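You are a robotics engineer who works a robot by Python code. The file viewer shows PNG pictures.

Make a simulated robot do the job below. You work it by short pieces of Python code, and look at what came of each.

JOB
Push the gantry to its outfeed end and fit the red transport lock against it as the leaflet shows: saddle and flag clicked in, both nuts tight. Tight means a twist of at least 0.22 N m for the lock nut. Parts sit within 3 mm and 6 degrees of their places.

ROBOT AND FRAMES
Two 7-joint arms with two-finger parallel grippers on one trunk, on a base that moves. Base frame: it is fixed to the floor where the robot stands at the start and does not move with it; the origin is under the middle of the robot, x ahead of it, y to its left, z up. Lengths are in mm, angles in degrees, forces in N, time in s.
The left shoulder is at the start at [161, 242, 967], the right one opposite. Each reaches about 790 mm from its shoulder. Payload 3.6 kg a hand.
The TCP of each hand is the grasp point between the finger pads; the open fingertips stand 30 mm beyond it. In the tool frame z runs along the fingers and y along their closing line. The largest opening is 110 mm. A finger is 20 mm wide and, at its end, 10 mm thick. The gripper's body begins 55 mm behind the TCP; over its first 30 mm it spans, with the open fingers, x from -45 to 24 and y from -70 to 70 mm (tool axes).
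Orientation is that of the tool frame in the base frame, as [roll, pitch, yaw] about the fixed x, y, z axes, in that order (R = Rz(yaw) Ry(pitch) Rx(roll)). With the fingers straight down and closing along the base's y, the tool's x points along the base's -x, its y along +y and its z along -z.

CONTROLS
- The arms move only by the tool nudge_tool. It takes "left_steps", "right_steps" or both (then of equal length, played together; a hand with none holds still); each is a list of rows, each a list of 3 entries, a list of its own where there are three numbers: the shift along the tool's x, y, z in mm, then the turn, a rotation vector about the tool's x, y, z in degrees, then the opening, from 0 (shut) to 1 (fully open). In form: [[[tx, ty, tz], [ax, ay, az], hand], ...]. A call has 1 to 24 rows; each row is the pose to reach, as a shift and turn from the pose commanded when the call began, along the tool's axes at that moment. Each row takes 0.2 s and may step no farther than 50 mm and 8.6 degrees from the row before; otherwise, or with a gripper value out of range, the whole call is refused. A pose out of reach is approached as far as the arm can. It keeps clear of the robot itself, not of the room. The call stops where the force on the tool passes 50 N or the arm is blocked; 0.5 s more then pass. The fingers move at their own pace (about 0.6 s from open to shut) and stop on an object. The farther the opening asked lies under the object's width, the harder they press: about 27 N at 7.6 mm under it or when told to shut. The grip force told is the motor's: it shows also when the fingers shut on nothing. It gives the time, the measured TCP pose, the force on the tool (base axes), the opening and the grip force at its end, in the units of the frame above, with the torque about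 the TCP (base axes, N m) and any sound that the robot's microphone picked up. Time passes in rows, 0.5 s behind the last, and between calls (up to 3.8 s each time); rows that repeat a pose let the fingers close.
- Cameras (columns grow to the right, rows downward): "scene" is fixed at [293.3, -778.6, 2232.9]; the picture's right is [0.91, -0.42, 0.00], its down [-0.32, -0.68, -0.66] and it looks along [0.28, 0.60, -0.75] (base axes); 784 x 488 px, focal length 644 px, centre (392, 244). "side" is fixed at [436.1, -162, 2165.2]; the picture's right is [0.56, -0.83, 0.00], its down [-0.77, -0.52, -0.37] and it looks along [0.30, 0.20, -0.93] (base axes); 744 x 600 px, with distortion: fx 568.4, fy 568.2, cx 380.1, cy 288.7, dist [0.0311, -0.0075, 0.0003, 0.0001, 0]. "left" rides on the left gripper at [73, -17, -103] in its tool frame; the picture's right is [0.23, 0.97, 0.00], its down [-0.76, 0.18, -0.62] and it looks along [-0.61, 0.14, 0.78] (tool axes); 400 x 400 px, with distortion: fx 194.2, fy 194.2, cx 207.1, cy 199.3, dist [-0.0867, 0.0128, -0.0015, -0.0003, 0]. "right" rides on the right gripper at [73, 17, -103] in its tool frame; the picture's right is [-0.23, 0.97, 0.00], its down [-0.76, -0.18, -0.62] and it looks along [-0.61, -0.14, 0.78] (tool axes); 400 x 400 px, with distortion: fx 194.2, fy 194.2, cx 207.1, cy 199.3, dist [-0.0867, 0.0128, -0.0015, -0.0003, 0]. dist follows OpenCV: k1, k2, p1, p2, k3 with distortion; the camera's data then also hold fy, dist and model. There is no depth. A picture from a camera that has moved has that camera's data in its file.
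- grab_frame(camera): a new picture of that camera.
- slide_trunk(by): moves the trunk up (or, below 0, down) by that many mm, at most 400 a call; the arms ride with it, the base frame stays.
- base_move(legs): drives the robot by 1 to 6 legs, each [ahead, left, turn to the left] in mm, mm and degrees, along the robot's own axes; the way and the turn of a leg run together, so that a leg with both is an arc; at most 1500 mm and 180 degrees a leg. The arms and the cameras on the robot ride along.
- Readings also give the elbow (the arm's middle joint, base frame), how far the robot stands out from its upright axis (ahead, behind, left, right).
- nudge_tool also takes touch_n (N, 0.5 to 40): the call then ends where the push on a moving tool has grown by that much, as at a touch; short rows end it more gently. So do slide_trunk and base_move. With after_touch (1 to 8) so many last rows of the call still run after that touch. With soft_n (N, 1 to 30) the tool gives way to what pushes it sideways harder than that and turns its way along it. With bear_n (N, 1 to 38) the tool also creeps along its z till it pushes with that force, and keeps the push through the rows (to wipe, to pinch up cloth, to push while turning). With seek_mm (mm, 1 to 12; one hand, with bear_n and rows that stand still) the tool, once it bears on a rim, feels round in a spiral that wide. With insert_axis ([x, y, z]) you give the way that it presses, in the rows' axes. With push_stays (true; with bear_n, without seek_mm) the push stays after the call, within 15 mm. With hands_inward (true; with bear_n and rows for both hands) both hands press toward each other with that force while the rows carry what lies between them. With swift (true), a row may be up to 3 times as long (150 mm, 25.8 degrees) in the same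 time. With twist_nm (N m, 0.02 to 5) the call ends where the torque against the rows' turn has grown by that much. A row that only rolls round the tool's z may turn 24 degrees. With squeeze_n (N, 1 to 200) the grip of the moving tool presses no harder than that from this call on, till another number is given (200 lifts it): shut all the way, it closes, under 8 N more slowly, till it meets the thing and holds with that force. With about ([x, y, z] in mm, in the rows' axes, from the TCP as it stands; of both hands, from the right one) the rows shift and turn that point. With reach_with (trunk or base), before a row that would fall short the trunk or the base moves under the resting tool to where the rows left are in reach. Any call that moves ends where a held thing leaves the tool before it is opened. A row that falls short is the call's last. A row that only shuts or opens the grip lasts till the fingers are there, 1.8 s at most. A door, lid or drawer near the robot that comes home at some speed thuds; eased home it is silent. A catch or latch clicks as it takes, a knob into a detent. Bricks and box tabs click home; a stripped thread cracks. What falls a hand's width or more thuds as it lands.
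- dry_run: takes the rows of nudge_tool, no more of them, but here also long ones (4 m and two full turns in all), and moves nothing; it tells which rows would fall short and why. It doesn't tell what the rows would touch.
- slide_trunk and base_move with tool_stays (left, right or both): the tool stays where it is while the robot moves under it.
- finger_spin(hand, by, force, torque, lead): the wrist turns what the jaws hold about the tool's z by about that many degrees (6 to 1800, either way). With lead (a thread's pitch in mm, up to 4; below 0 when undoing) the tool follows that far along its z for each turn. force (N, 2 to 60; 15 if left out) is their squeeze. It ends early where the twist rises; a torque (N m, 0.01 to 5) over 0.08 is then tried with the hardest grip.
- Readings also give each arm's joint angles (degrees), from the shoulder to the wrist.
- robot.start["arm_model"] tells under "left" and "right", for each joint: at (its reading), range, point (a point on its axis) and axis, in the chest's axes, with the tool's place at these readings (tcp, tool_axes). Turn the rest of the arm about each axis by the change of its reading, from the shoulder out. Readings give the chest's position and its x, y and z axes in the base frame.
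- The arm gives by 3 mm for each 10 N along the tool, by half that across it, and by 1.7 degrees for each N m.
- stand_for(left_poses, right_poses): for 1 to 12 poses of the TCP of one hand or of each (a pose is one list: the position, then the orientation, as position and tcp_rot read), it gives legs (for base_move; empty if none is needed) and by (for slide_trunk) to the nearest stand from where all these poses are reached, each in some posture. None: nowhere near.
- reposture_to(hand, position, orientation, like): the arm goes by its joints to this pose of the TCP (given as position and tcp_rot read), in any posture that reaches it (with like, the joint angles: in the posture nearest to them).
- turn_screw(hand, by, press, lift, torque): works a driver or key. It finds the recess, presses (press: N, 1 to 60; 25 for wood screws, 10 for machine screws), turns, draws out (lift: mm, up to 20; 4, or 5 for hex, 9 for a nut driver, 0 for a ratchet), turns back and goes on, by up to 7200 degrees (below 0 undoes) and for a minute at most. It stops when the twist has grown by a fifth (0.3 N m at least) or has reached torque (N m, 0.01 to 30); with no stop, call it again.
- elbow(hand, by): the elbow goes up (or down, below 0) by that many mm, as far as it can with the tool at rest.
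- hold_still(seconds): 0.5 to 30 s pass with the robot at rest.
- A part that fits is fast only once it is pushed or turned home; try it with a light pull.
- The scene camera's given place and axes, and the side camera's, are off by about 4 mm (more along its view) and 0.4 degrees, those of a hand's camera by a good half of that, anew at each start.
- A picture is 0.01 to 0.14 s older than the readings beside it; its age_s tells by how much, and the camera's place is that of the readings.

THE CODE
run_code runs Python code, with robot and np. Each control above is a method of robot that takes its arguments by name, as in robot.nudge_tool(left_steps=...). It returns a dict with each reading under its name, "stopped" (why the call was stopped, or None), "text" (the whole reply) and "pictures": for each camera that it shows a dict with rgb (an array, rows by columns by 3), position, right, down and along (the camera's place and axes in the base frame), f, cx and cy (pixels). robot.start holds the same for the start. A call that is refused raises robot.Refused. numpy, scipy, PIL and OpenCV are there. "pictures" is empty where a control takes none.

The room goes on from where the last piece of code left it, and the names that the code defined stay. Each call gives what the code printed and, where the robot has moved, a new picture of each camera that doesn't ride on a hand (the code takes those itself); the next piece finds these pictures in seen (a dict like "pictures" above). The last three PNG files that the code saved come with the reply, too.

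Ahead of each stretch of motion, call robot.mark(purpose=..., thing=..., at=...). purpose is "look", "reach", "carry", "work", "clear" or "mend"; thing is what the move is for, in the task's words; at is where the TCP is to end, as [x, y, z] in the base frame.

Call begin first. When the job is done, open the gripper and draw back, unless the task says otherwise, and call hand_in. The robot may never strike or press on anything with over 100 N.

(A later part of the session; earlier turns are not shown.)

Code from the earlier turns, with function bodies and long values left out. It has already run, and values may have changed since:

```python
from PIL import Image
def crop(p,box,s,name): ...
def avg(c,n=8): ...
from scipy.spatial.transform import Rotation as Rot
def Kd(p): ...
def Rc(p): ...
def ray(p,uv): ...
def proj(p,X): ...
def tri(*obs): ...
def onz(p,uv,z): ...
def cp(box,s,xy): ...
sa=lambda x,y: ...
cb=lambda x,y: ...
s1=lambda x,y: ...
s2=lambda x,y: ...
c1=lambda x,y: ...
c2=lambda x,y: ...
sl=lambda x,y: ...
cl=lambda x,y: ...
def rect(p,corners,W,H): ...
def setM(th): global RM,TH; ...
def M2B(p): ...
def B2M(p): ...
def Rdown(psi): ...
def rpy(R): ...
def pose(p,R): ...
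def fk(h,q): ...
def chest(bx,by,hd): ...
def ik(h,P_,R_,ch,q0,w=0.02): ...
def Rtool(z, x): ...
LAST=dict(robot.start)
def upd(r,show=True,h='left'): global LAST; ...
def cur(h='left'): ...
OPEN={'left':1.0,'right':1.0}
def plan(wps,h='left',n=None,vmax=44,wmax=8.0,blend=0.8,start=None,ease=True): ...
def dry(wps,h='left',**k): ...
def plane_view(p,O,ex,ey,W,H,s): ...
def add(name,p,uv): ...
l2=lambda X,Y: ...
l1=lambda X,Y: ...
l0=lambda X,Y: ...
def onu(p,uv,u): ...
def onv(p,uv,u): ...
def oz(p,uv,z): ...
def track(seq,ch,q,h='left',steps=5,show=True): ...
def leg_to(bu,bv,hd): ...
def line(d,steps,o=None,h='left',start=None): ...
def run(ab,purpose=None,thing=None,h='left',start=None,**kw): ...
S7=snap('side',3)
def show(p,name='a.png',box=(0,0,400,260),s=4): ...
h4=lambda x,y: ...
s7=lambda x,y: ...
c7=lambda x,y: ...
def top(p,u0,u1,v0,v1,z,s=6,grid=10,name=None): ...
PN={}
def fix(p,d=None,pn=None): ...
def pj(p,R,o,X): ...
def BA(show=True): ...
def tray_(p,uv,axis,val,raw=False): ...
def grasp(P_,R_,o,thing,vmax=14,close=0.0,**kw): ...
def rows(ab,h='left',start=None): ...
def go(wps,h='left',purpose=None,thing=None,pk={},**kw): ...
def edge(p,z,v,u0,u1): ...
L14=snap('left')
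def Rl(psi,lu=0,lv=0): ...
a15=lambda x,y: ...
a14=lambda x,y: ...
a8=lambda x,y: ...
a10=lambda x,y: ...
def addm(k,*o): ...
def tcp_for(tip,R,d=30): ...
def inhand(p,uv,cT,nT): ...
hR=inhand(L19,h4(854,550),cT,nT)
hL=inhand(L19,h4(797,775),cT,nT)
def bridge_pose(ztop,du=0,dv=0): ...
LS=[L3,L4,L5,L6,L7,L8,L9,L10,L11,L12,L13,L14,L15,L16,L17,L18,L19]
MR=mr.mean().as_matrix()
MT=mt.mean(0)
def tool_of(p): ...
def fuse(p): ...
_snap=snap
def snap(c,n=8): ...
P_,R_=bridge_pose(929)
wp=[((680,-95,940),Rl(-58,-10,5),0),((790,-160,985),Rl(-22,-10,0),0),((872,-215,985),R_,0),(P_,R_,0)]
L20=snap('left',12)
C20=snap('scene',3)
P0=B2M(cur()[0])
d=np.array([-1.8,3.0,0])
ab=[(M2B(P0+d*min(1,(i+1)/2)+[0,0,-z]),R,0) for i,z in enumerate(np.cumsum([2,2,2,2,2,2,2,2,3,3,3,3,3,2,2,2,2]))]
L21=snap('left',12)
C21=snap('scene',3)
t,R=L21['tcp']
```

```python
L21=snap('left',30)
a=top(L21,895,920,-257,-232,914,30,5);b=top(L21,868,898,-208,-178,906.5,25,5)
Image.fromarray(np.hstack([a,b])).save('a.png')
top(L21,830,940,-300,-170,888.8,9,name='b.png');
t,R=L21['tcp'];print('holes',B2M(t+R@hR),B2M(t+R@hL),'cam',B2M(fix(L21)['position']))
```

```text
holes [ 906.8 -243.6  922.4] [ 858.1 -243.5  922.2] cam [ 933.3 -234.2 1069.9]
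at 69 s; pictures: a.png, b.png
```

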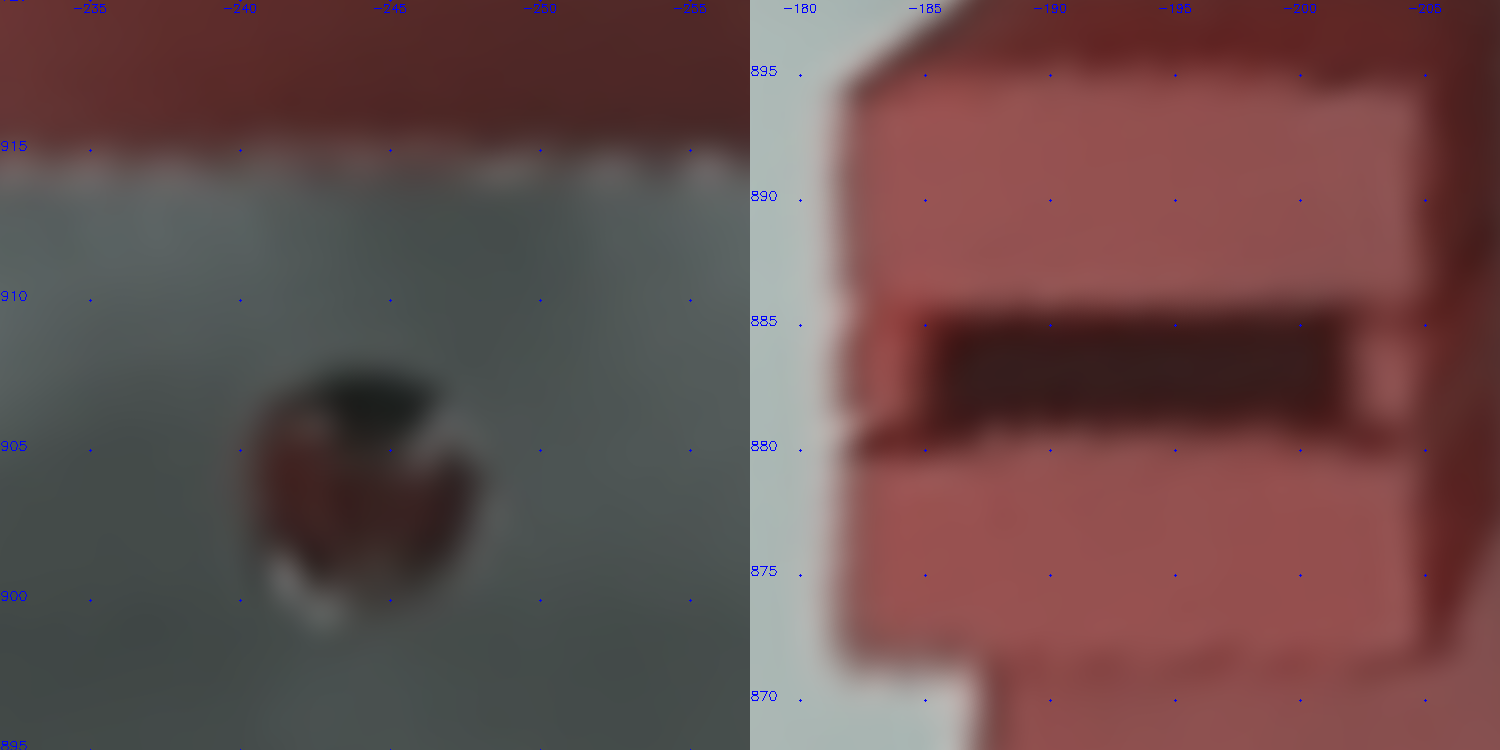

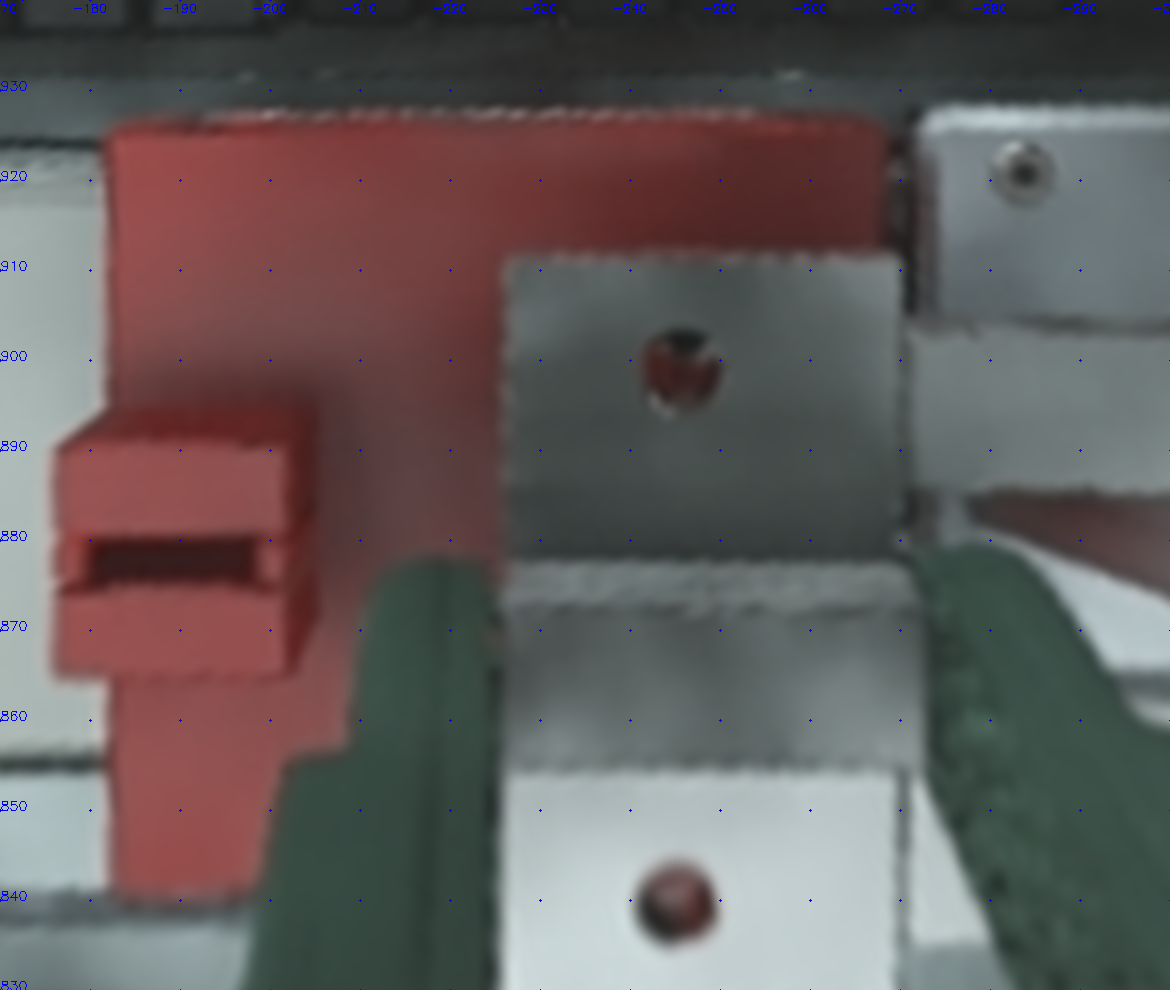

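```python
P0=B2M(cur()[0]);R=cur()[1]
d=np.array([2.0,-0.7,0])
ab=[(M2B(P0+d+[0,0,-z]),R,0) for i,z in enumerate(np.cumsum([-0.7,0.7,1.5,2,2,2,2,3,3,3,3,2,2,2,2,2]))]
r=run(ab,'carry','bridge',touch_n=4)
L22=snap('left',12);show(L22);C22=snap('scene',3);crop(C22,(460,290,580,410),8,'b.png')
t,R=L22['tcp'];print('holes',B2M(t+R@hR),B2M(t+R@hL))
```

```text
stopped: stopped in row 16 (left hand): the force on the tool changed by as much as was asked; the commanded pose now lies on the row's line, as far along as the tool got | t 73.0 | M pos [ 877.9 -246.7  932.1] | z [0.153, 0.048, -0.987] x [0.988, 0.003, 0.153]
  F(M) [ 0.2 -1.8 -0.4] Mom [-0.04, -0.07, 0.02] w 35.2 gf 26.6 q [132.1, 52.6, -87.8, 84.7, -137.2, 131.6, 3.6] elb [ 663.9  -50.  1032. ]
  extra {"left joints allow a turn about the tool's z of": [180.0, -180.0], 'stopped in row 16 (left hand)': "the force on the tool changed by as much as was asked; the commanded pose now lies on the row's line, as far along as the tool got"}
holes [ 908.5 -244.4  896.7] [ 859.9 -244.4  896.5]
at 73 s; pictures: scene, side, a.png, b.png
```

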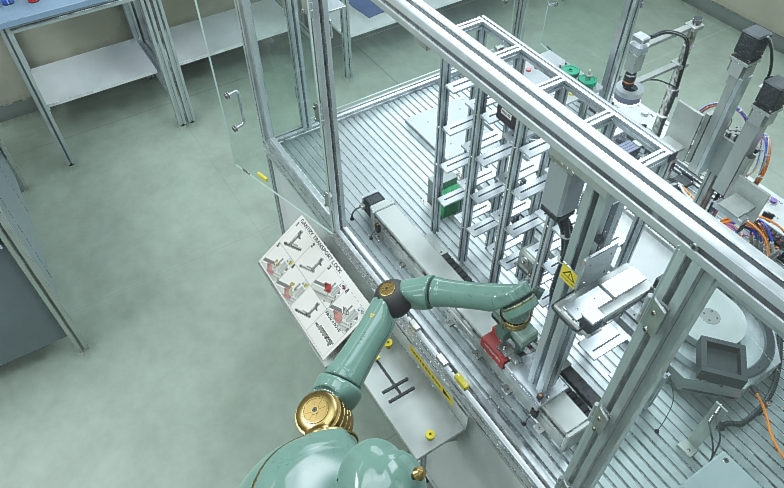

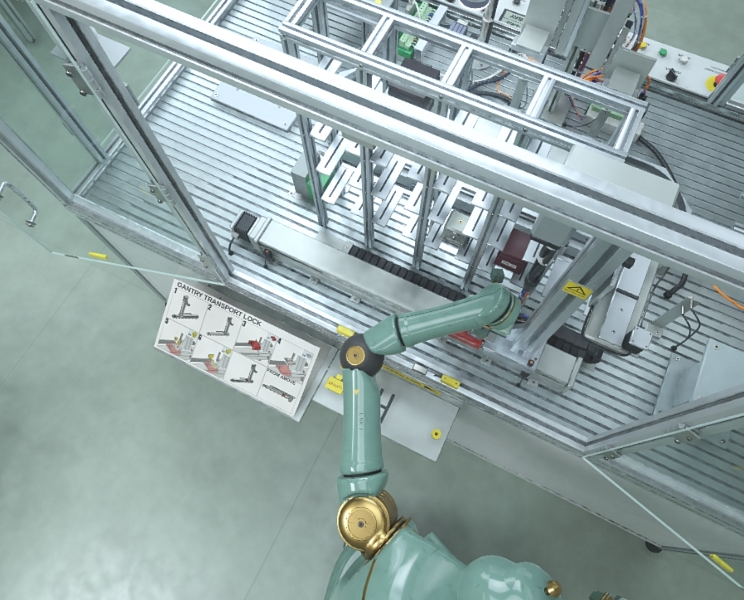

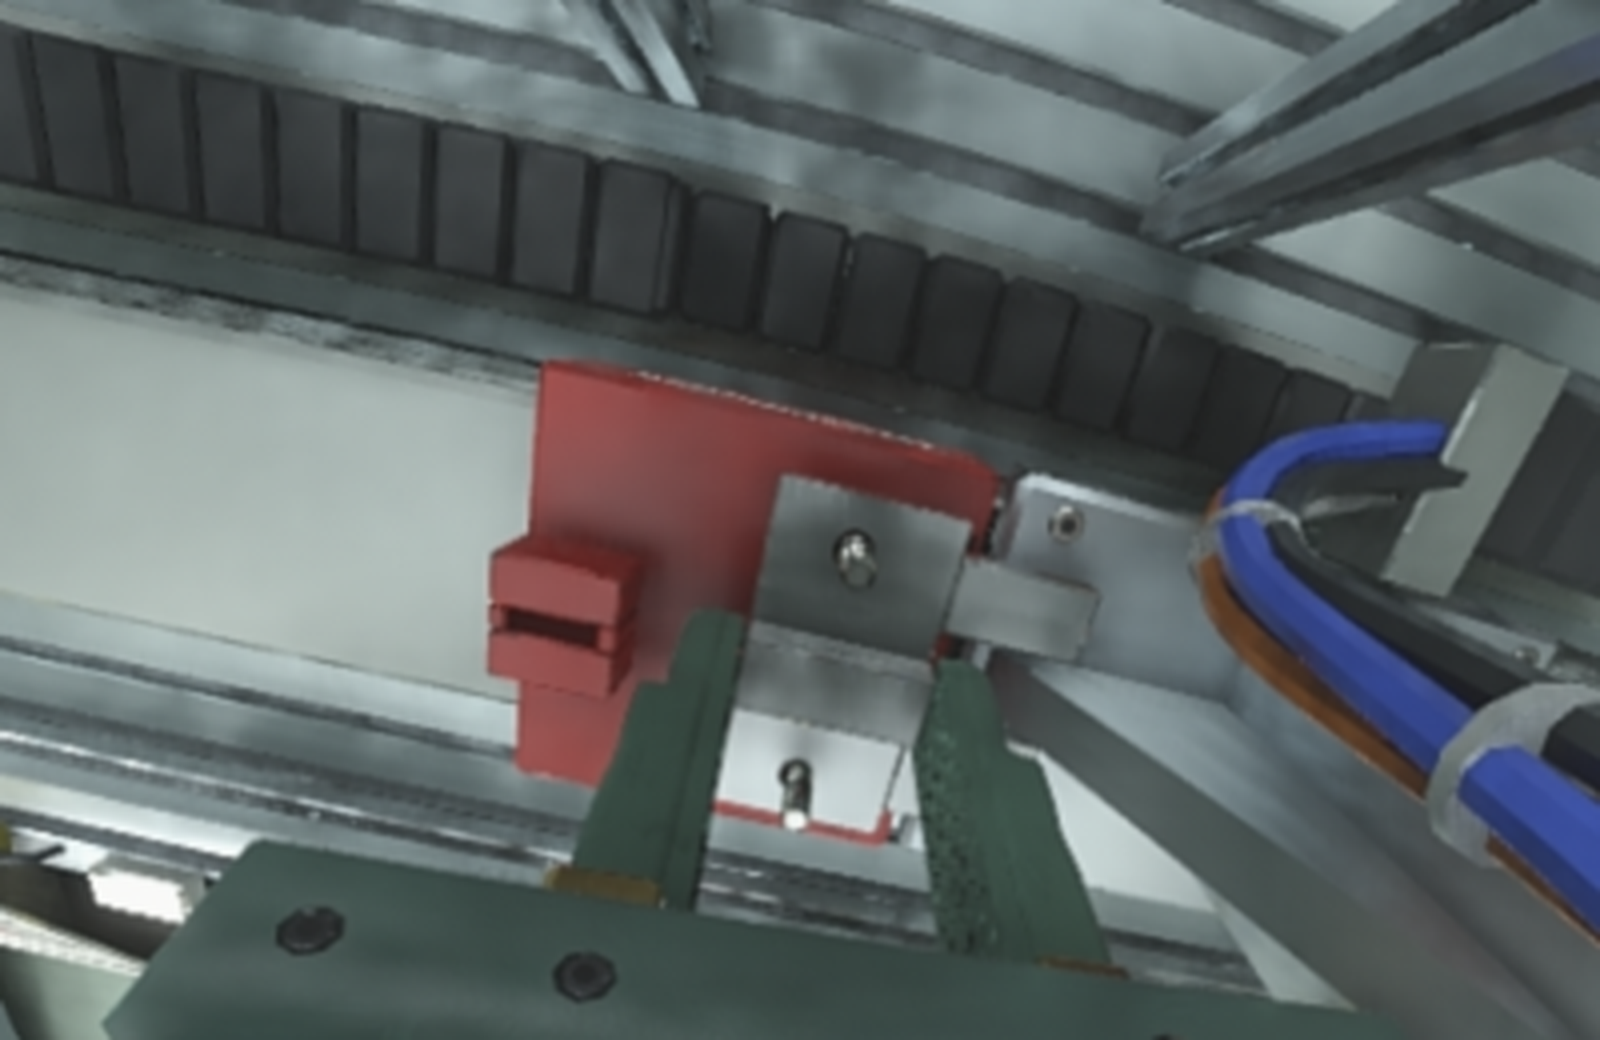

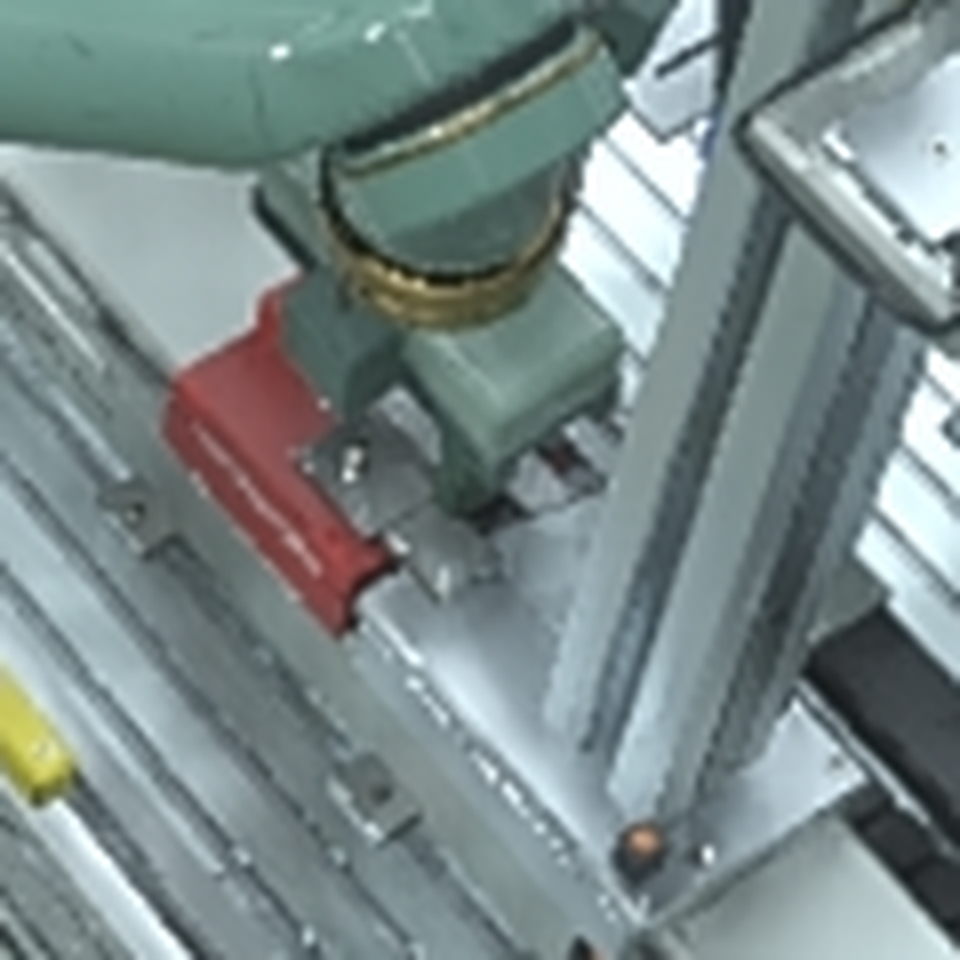

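```python
p,R=cur();P0=B2M(p)
ab=[(p,R,0.39)];OPEN['left']=0.39
ab+=plan([(P0+[-1,2,25],R,0.39),((862,-228,988),Rl(8,-8,0),0.39)],vmax=16)
run(ab,'clear','bridge')
L23=snap('left',16);show(L23);C23=snap('scene',3);crop(C23,(460,290,580,410),8,'b.png')
crop(L22,(180,120,240,220),10,'c.png')
dry([((760,-235,965),Rl(35,-6,0),.39),((660,-255,900),Rl(55,-3,0),.39),((638,-263.5,780),Rl(60),.39),((638,-263.5,744),Rl(60),.39)]);
```

```text
stopped: None | t 74.9 | M pos [ 863.7 -226.6  988.4] | z [0.137, 0.003, -0.991] x [0.981, 0.138, 0.136]
  F(M) [-0.1  0.3  0.6] Mom [-0.0, -0.02, 0.01] w 42.5 gf 0.0 q [140.7, 53.8, -89.6, 82.1, -137.0, 140.0, 2.7] elb [ 652.   -40.9 1053.3]
  extra {"left joints allow a turn about the tool's z of": [180.0, -180.0]}
12 rows: every row is in reach
at 75 s; pictures: scene, side, a.png, b.png, c.png
```

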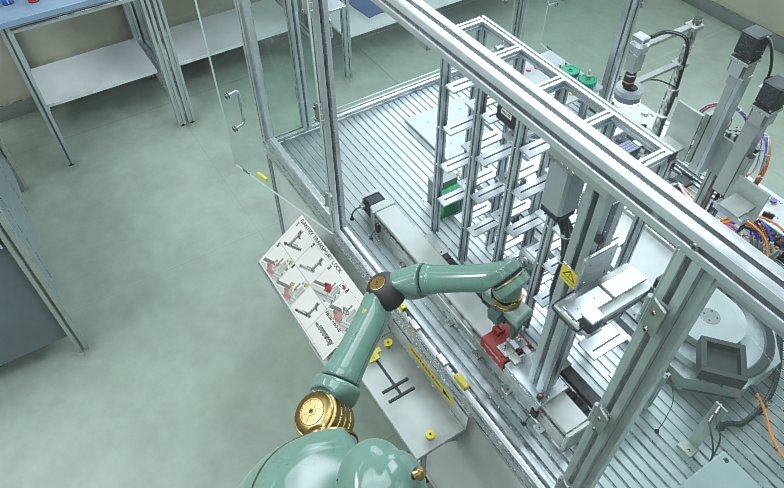

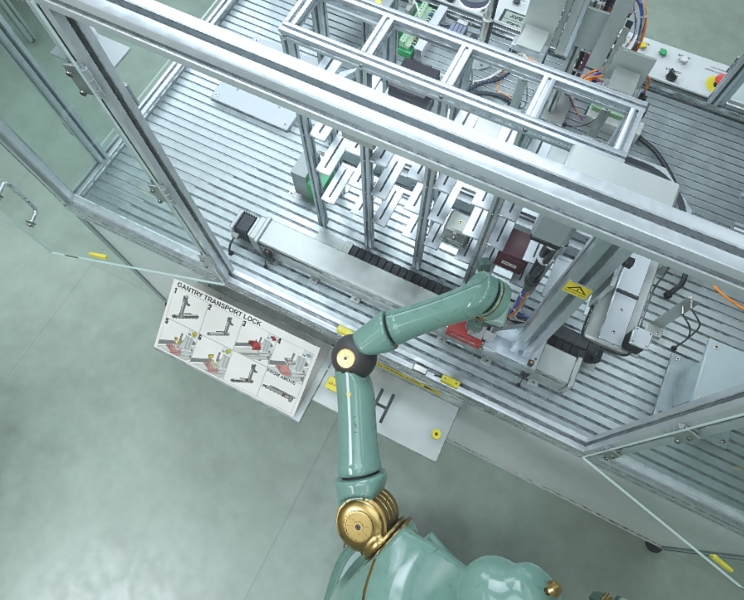

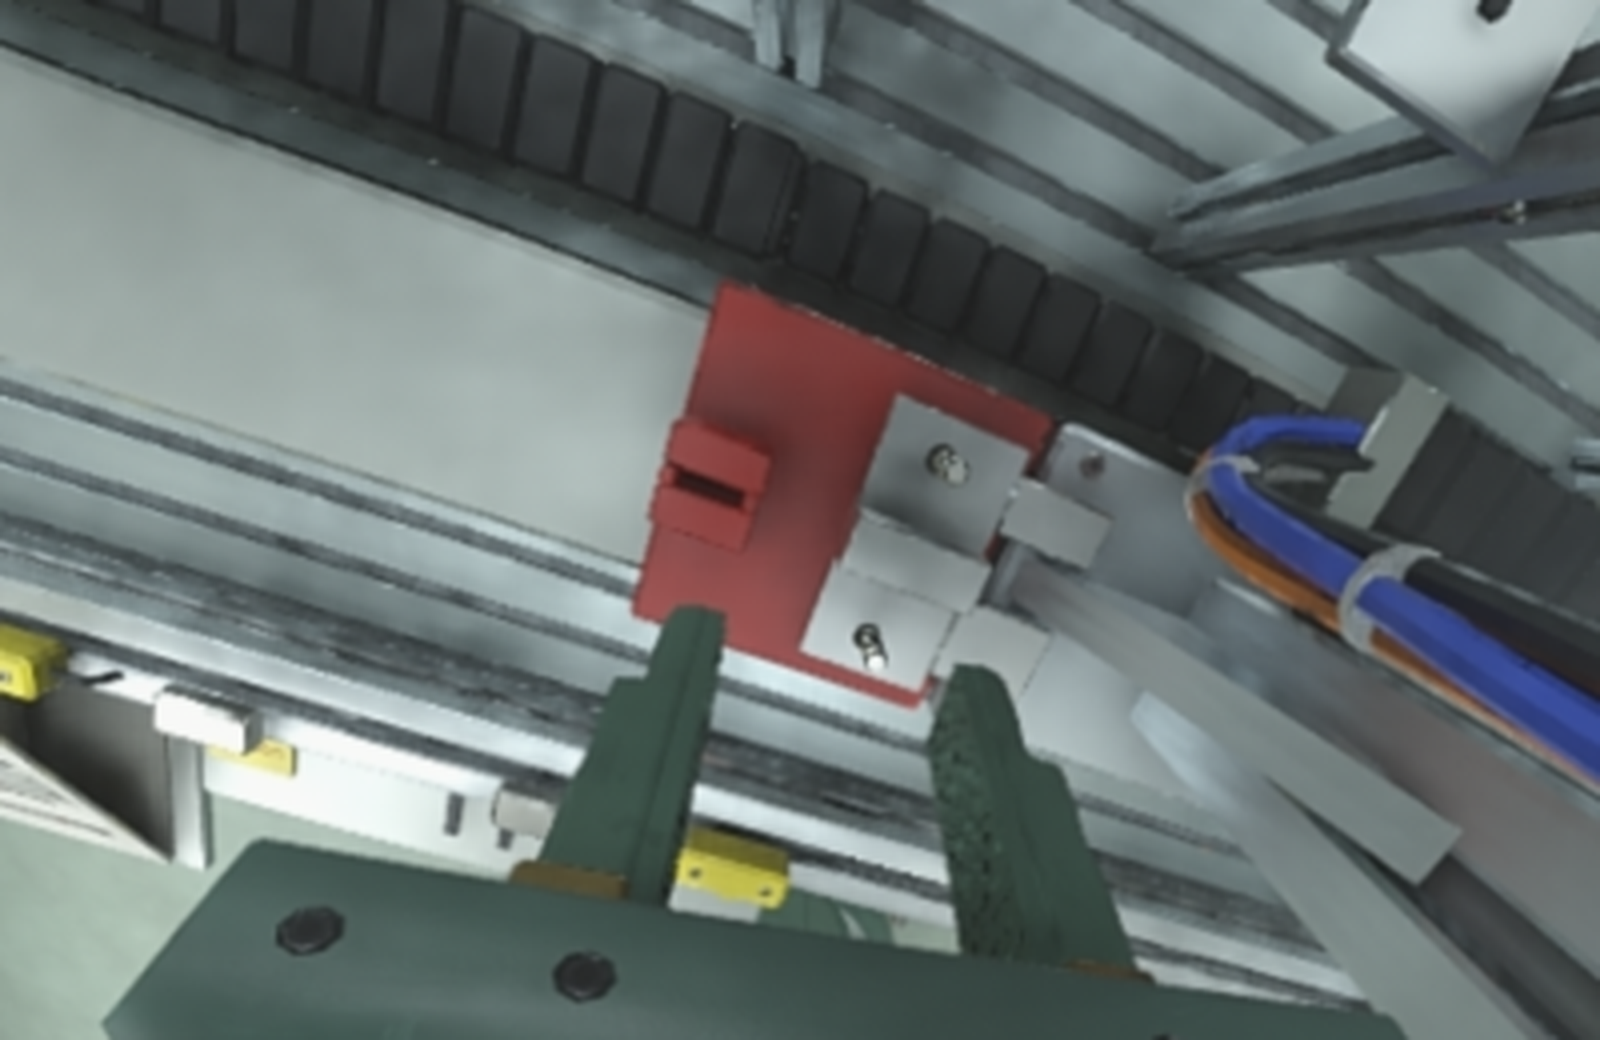

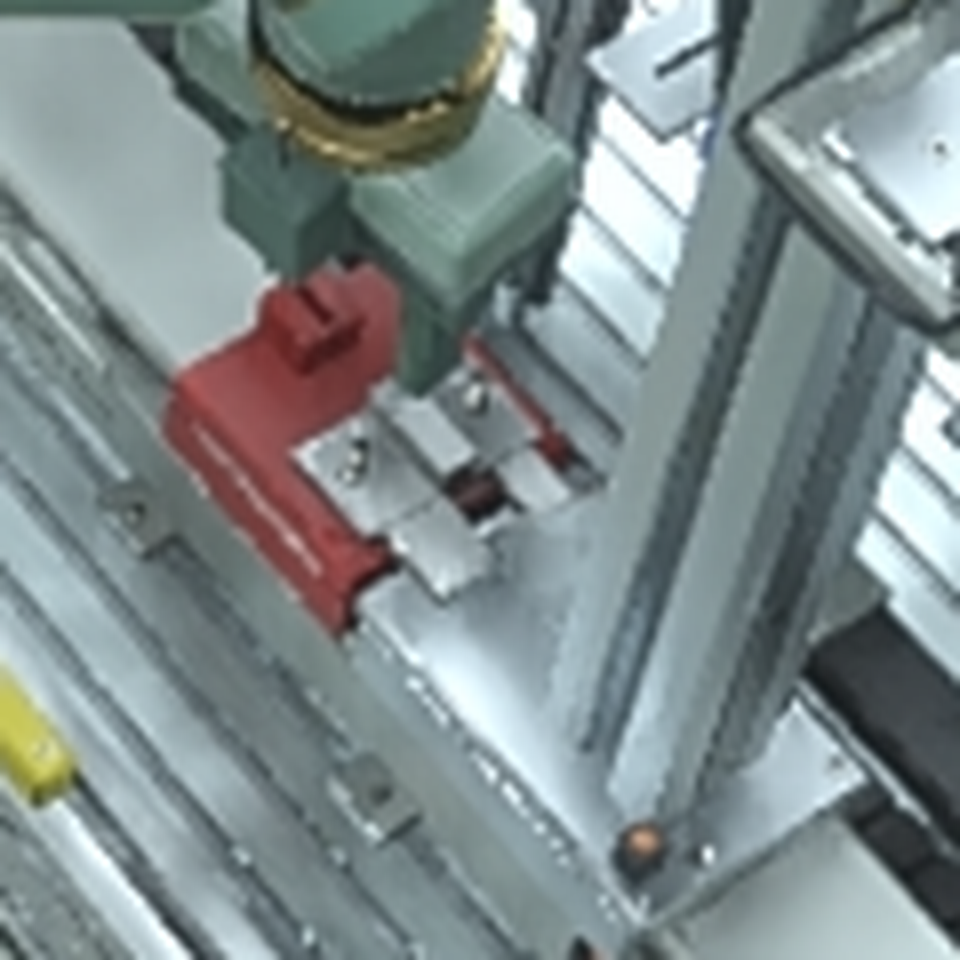

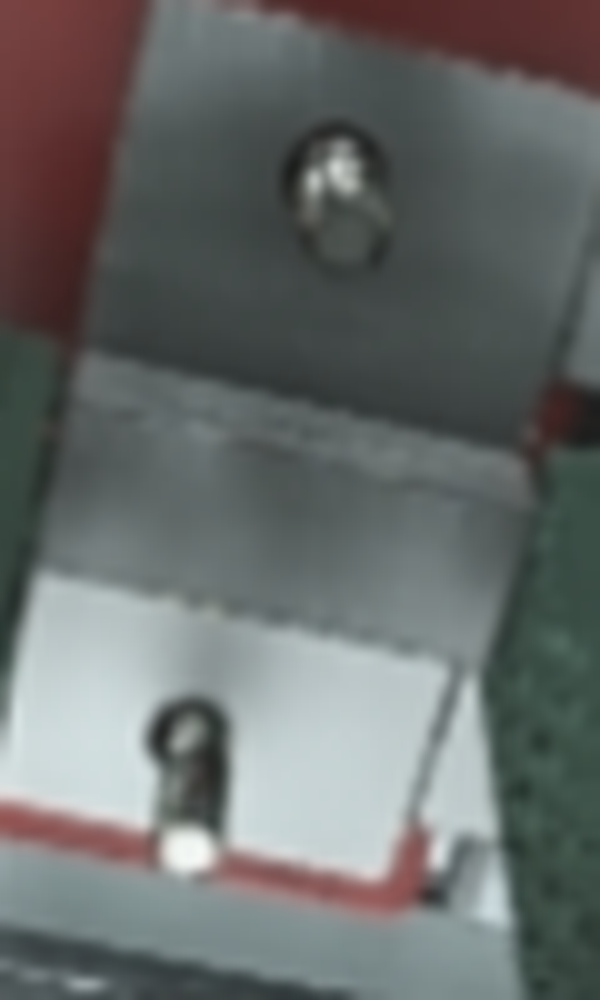

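```python
a22=lambda x,y:cp((180,120),10,(x,y))
addm('stN',(L22,a22(187,849)),(L23,h4(876,661)),(L14,h4(842,749)))
addm('stF',(L22,a22(346,236)),(L23,h4(956,473)))
addm('slotP',(L20,h4(589,583)),(L21,h4(598,584)),(L22,h4(552,629)),(L23,h4(709,489)))
addm('screwF',(L20,h4(1017,497)),(L21,h4(1044,495)),(L22,h4(1067,523)),(L23,h4(1092,464)),(S7,s7(419,412)))
addm('sadA',(L20,h4(578,367)),(L21,h4(588,357)),(L22,h4(541,366)),(L23,h4(719,284)),(L14,h4(1056,508)))
addm('sadB',(L20,h4(553,711)),(L21,h4(559,720)),(L22,h4(516,769)),(L23,h4(632,612)),(L14,h4(764,533)))
add('ysw1',L23,h4(766,891));add('ysw2',L23,h4(695,874))
addm('tieB',(L20,h4(1292,648)),(L21,h4(1365,657)),(L23,h4(1388,595)))
X=BA(['stN','stF','slotP','screwF','screwN','sadA','sadB','tieB','tie2','sleeve2','nutR','nutL'])
go([((760,-235,965),Rl(35,-6,0),.39),((660,-255,900),Rl(55,-3,0),.39),((638,-263.5,778),Rl(60),.39)],purpose='reach',thing='lock nut',pk=dict(vmax=36,wmax=6))
L24=snap('left',12);show(L24)
```

```text
side [3.03, 1.7, 0.18, 0.07, 0.13, 0.03] sd [2.91, 2.9, 1.62, 0.12, 0.12, 0.07]
scene [2.67, 1.42, -0.75, 0.07, -0.33, 0.26] sd [3.24, 3.13, 2.38, 0.1, 0.11, 0.08]
left [0.08, -0.47, 0.45, 0.16, 0.0, -0.0] sd [0.35, 0.43, 0.38, 0.07, 0.07, 0.06]
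nutL [692.   19.2 726.4] sd [0.5 0.9 1.4] [0.2, 0.1, 0.2, 0.6, 0.4]
nutR [ 638.1 -263.2  725. ] sd [0.4 0.3 1. ] [0.2, 0.3, 0.2, 0.2, 0.3, 0.3, 0.2, 0.7, 0.2]
screwN [ 866.8 -282.9  889.4] sd [0.5 0.5 0.9] [0.2, 0.5, 0.1, 0.4]
tie2 [ 915.7 -299.6 1068.8] sd [1.  0.8 0.6] [0.1, 0.4]
sleeve2 [ 914.9 -300.  1104.4] sd [1.  0.8 0.6] [0.3, 1.6]
slotP [ 883.4 -193.2  908.2] sd [0.3 0.2 0.7] [0.2, 0.3, 0.1, 0.2, 0.2, 0.1]
stN [ 859.1 -244.3  915.2] sd [0.5 0.4 1.1] [0.4, 0.5, 0.5]
stF [ 907.4 -244.4  915.6] sd [0.5 0.5 2.3] [0.1, 0.1]
screwF [ 921.1 -283.5  888.2] sd [0.4 0.6 1.9] [0.2, 0.1, 0.1, 0.2, 0.1]
sadA [ 925.1 -181.8  891.3] sd [0.3 0.3 1.1] [0.3, 0.3, 0.4, 0.7, 0.6]
sadB [ 841.8 -182.3  891.1] sd [0.4 0.3 1. ] [0.1, 0.6, 0.3, 0.5, 0.1]
tieB [ 921.4 -298.2  988.5] sd [0.4 1.3 1.6] [0.2, 0.3, 0.1]
stopped: None | t 78.0 | M pos [ 639.5 -266.4  778.2] | z [-0.003, -0.002, -1.0] x [0.5, 0.866, -0.003]
  F(M) [ 0.2 -0.5 -0.2] Mom [0.01, 0.04, -0.02] w 42.5 gf 0.2 q [94.5, 69.1, -66.9, 142.2, -131.9, 121.6, 109.6] elb [615.6  18.4 922.1]
  extra {"left joints allow a turn about the tool's z of": [290.0, -90.0]}
at 78 s; pictures: scene, side, a.png
```

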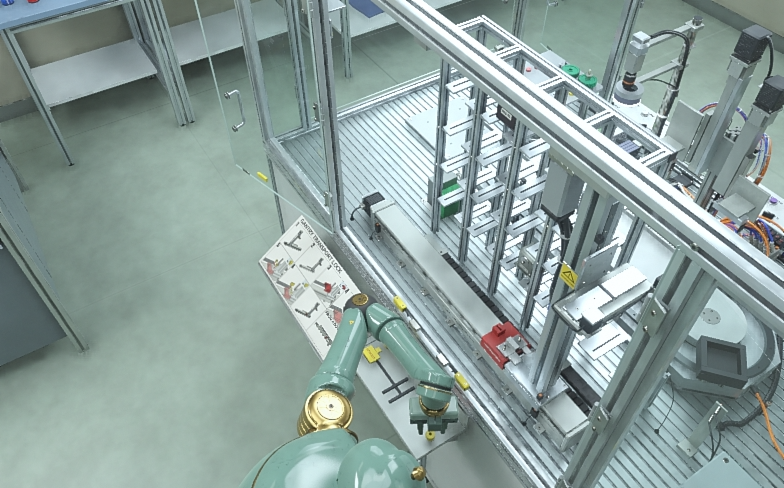

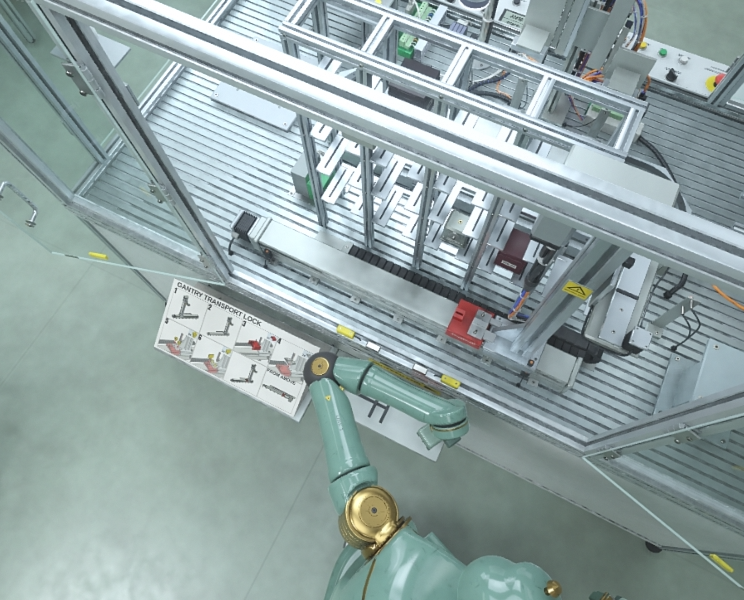

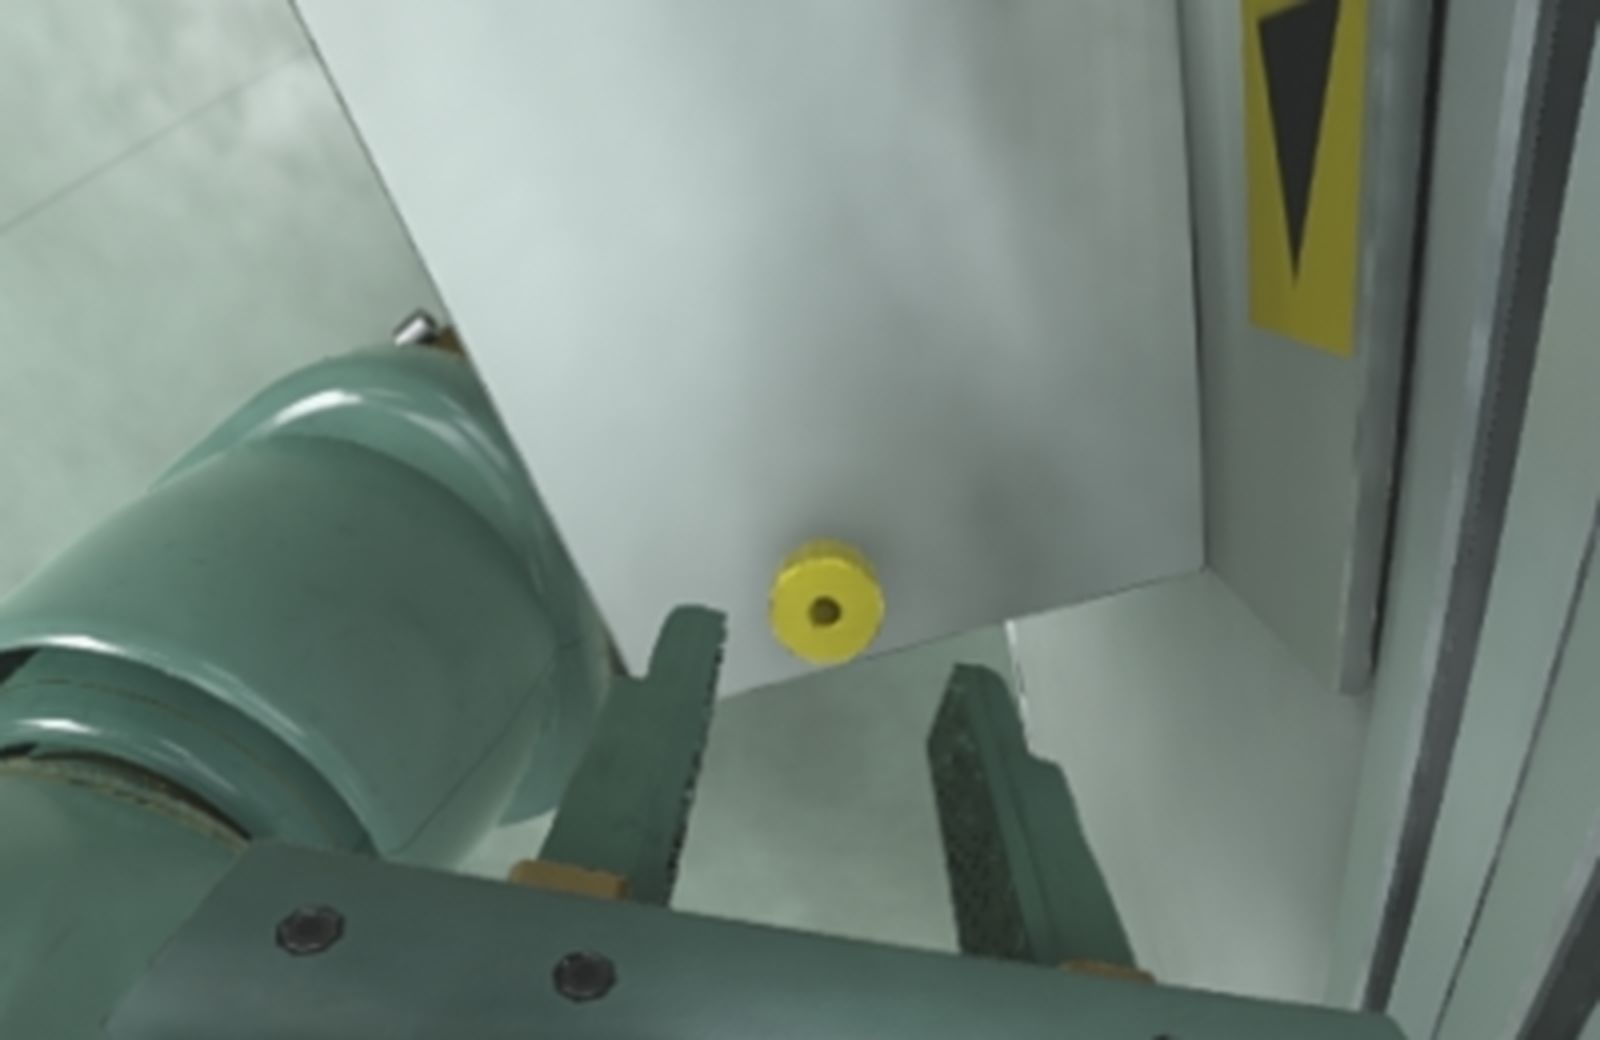

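```python
for k,uv in {'nutR':(825,611),'trayFR':(1205,567),'lab':(1251,323),'lab2':(1352,359)}.items(): add(k,L24,h4(*uv))
X=BA(['nutR','trayNR','trayFR','stN','stF'])
def adopt(p):
    R=Rc(fix(p))@Rc(fix(p,pn=np.zeros(6))).T;t=fix(p)['position']+R@(p['tcp'][0]-fix(p,pn=np.zeros(6))['position'])
    LAST['left_position']=t.tolist();LAST['left_tcp_rot']=rpy(R@p['tcp'][1]).tolist();print('hand at',B2M(t))
adopt(L24)
N=B2M(X['nutR'])
r=grasp((N[0],N[1],N[2]-10.3+30),Rl(60),0.36,'lock nut',vmax=10)
L25=snap('left',12);show(L25)
```

```text
side [3.11, 1.6, 0.12, 0.07, 0.13, 0.03] sd [2.91, 2.89, 1.6, 0.12, 0.12, 0.07]
scene [2.6, 1.25, -1.08, 0.06, -0.33, 0.26] sd [3.23, 3.12, 2.35, 0.1, 0.1, 0.08]
left [0.04, -0.48, 0.49, 0.16, 0.02, 0.0] sd [0.28, 0.4, 0.37, 0.07, 0.06, 0.06]
nutR [ 638.2 -263.2  724.8] sd [0.3 0.3 0.9] [0.2, 0.2, 0.1, 0.3, 0.2, 0.3, 0.2, 0.7, 0.2, 0.7]
trayNR [ 580.4 -289.9  699.8] sd [0.4 0.4 1. ] [0.2, 0.5, 0.2, 0.8, 0.4, 0.5, 0.7, 0.2, 0.5]
trayFR [ 727.7 -289.   700.1] sd [0.4 0.3 1.3] [0.2, 0.8, 1.1, 0.1, 0.2, 0.4, 0.2]
stN [ 859.1 -244.3  915.1] sd [0.4 0.4 1.1] [0.4, 0.5, 0.5]
stF [ 907.4 -244.4  915.5] sd [0.4 0.5 2.3] [0.1, 0.1]
hand at [ 638.9 -267.2  777.4]
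stopped: None | t 80.0 | M pos [ 636.2 -260.5  746.6] | z [0.001, 0.005, -1.0] x [0.497, 0.868, 0.005]
  F(M) [-0.  -0.3  0. ] Mom [-0.02, 0.05, -0.02] w 23.9 gf 26.8 q [89.1, 70.5, -69.2, 142.6, -136.1, 116.8, 111.4] elb [607.6  28.8 918. ]
  extra {"left joints allow a turn about the tool's z of": [290.0, -80.0]}
at 80 s; pictures: scene, side, a.png
```

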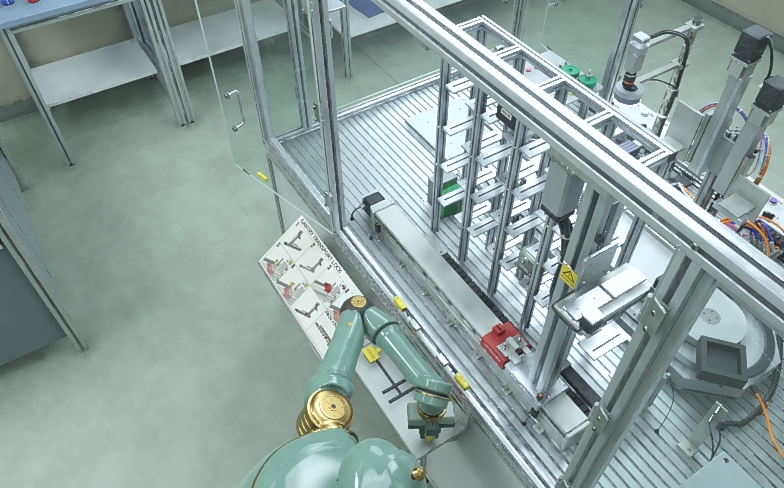

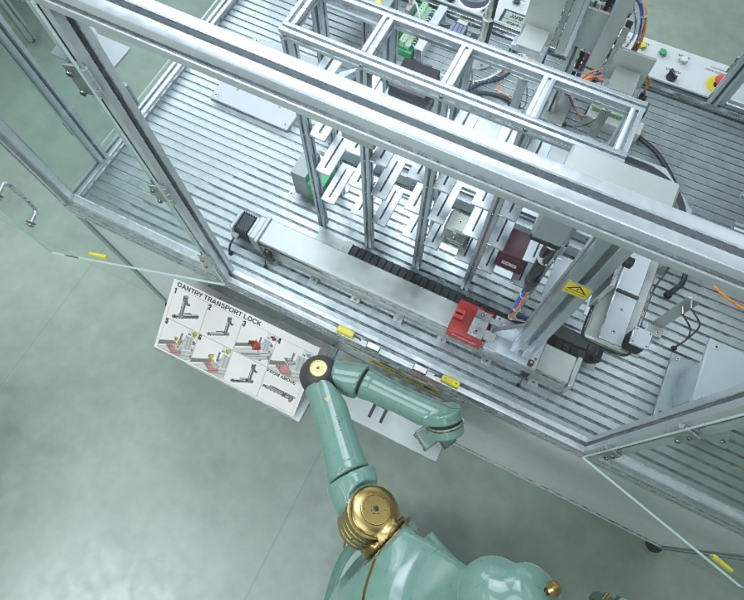

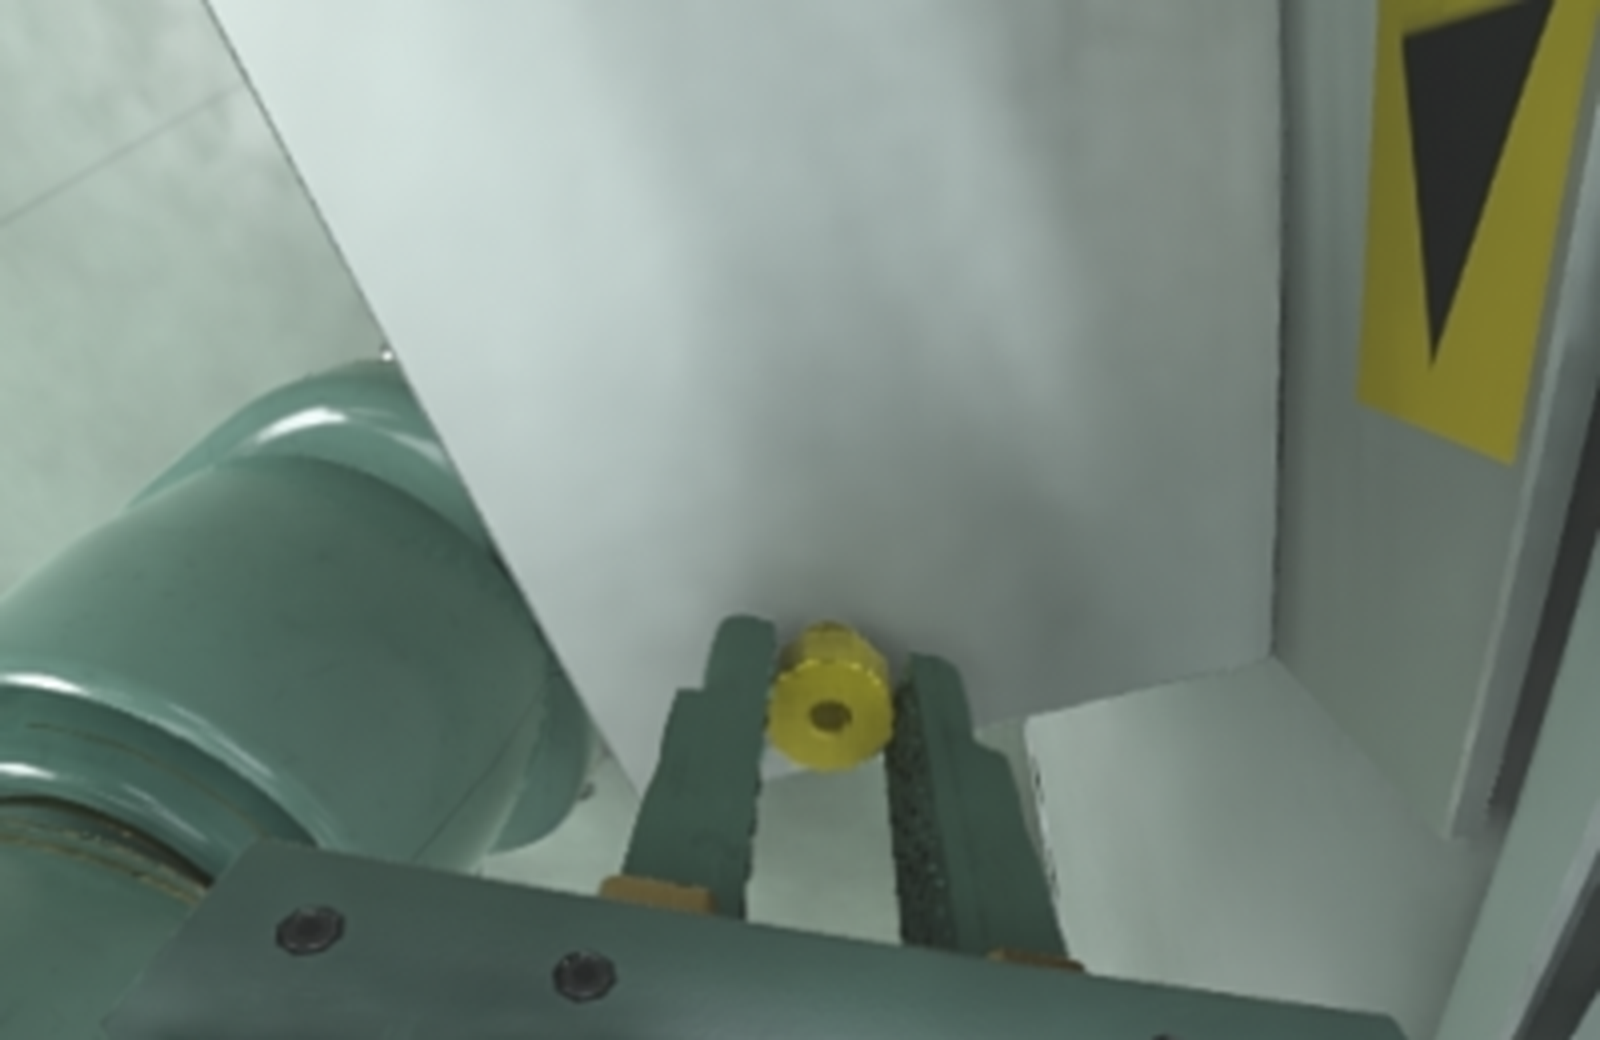

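```python
print(B2M(L25['tcp'][0]))
zN=L25['tcp'][0][2]-724.8
nT1=tray_(L25,h4(830,717),2,zN);print('nut top in tool',nT1)
Rn=Rl(135);stN=B2M(X['stN']);stF=B2M(X['stF'])
def nut_tcp(st,gap,R,nT,ax=np.array([0,0,1.])): return st+[0,0,gap]-B2M(R@(nT+25*ax))
P_=nut_tcp(stN,9,Rn,nT1);print(P_)
P0=B2M(cur()[0])
go([(P0+[0,0,45],Rl(60),0),((665,-252,935),Rl(80,-4,0),0),((780,-240,985),Rl(115,-3,0),0),((845,-243,985),Rn,0),(P_,Rn,0)],purpose='carry',thing='lock nut',pk=dict(vmax=32,wmax=6.5))
L26=snap('left',16);show(L26);C26=snap('scene',3);crop(C26,(460,290,580,410),8,'b.png')
```

```text
[ 636.7 -260.9  745.5]
nut top in tool [-2.4  0.5 20.7]
[ 857.  -242.9  969.8]
stopped: None | t 84.1 | M pos [ 856.7 -240.3  969.5] | z [0.004, -0.004, -1.0] x [-0.705, 0.71, -0.005]
  F(M) [-0.5  0.3  0.3] Mom [0.0, 0.02, -0.04] w 23.9 gf 27.3 q [139.0, 51.2, -91.7, 78.4, -133.8, 142.9, 127.8] elb [ 659.8  -56.3 1052.5]
  extra {"left joints allow a turn about the tool's z of": [310.0, -60.0]}
at 84 s; pictures: scene, side, a.png, b.png
```

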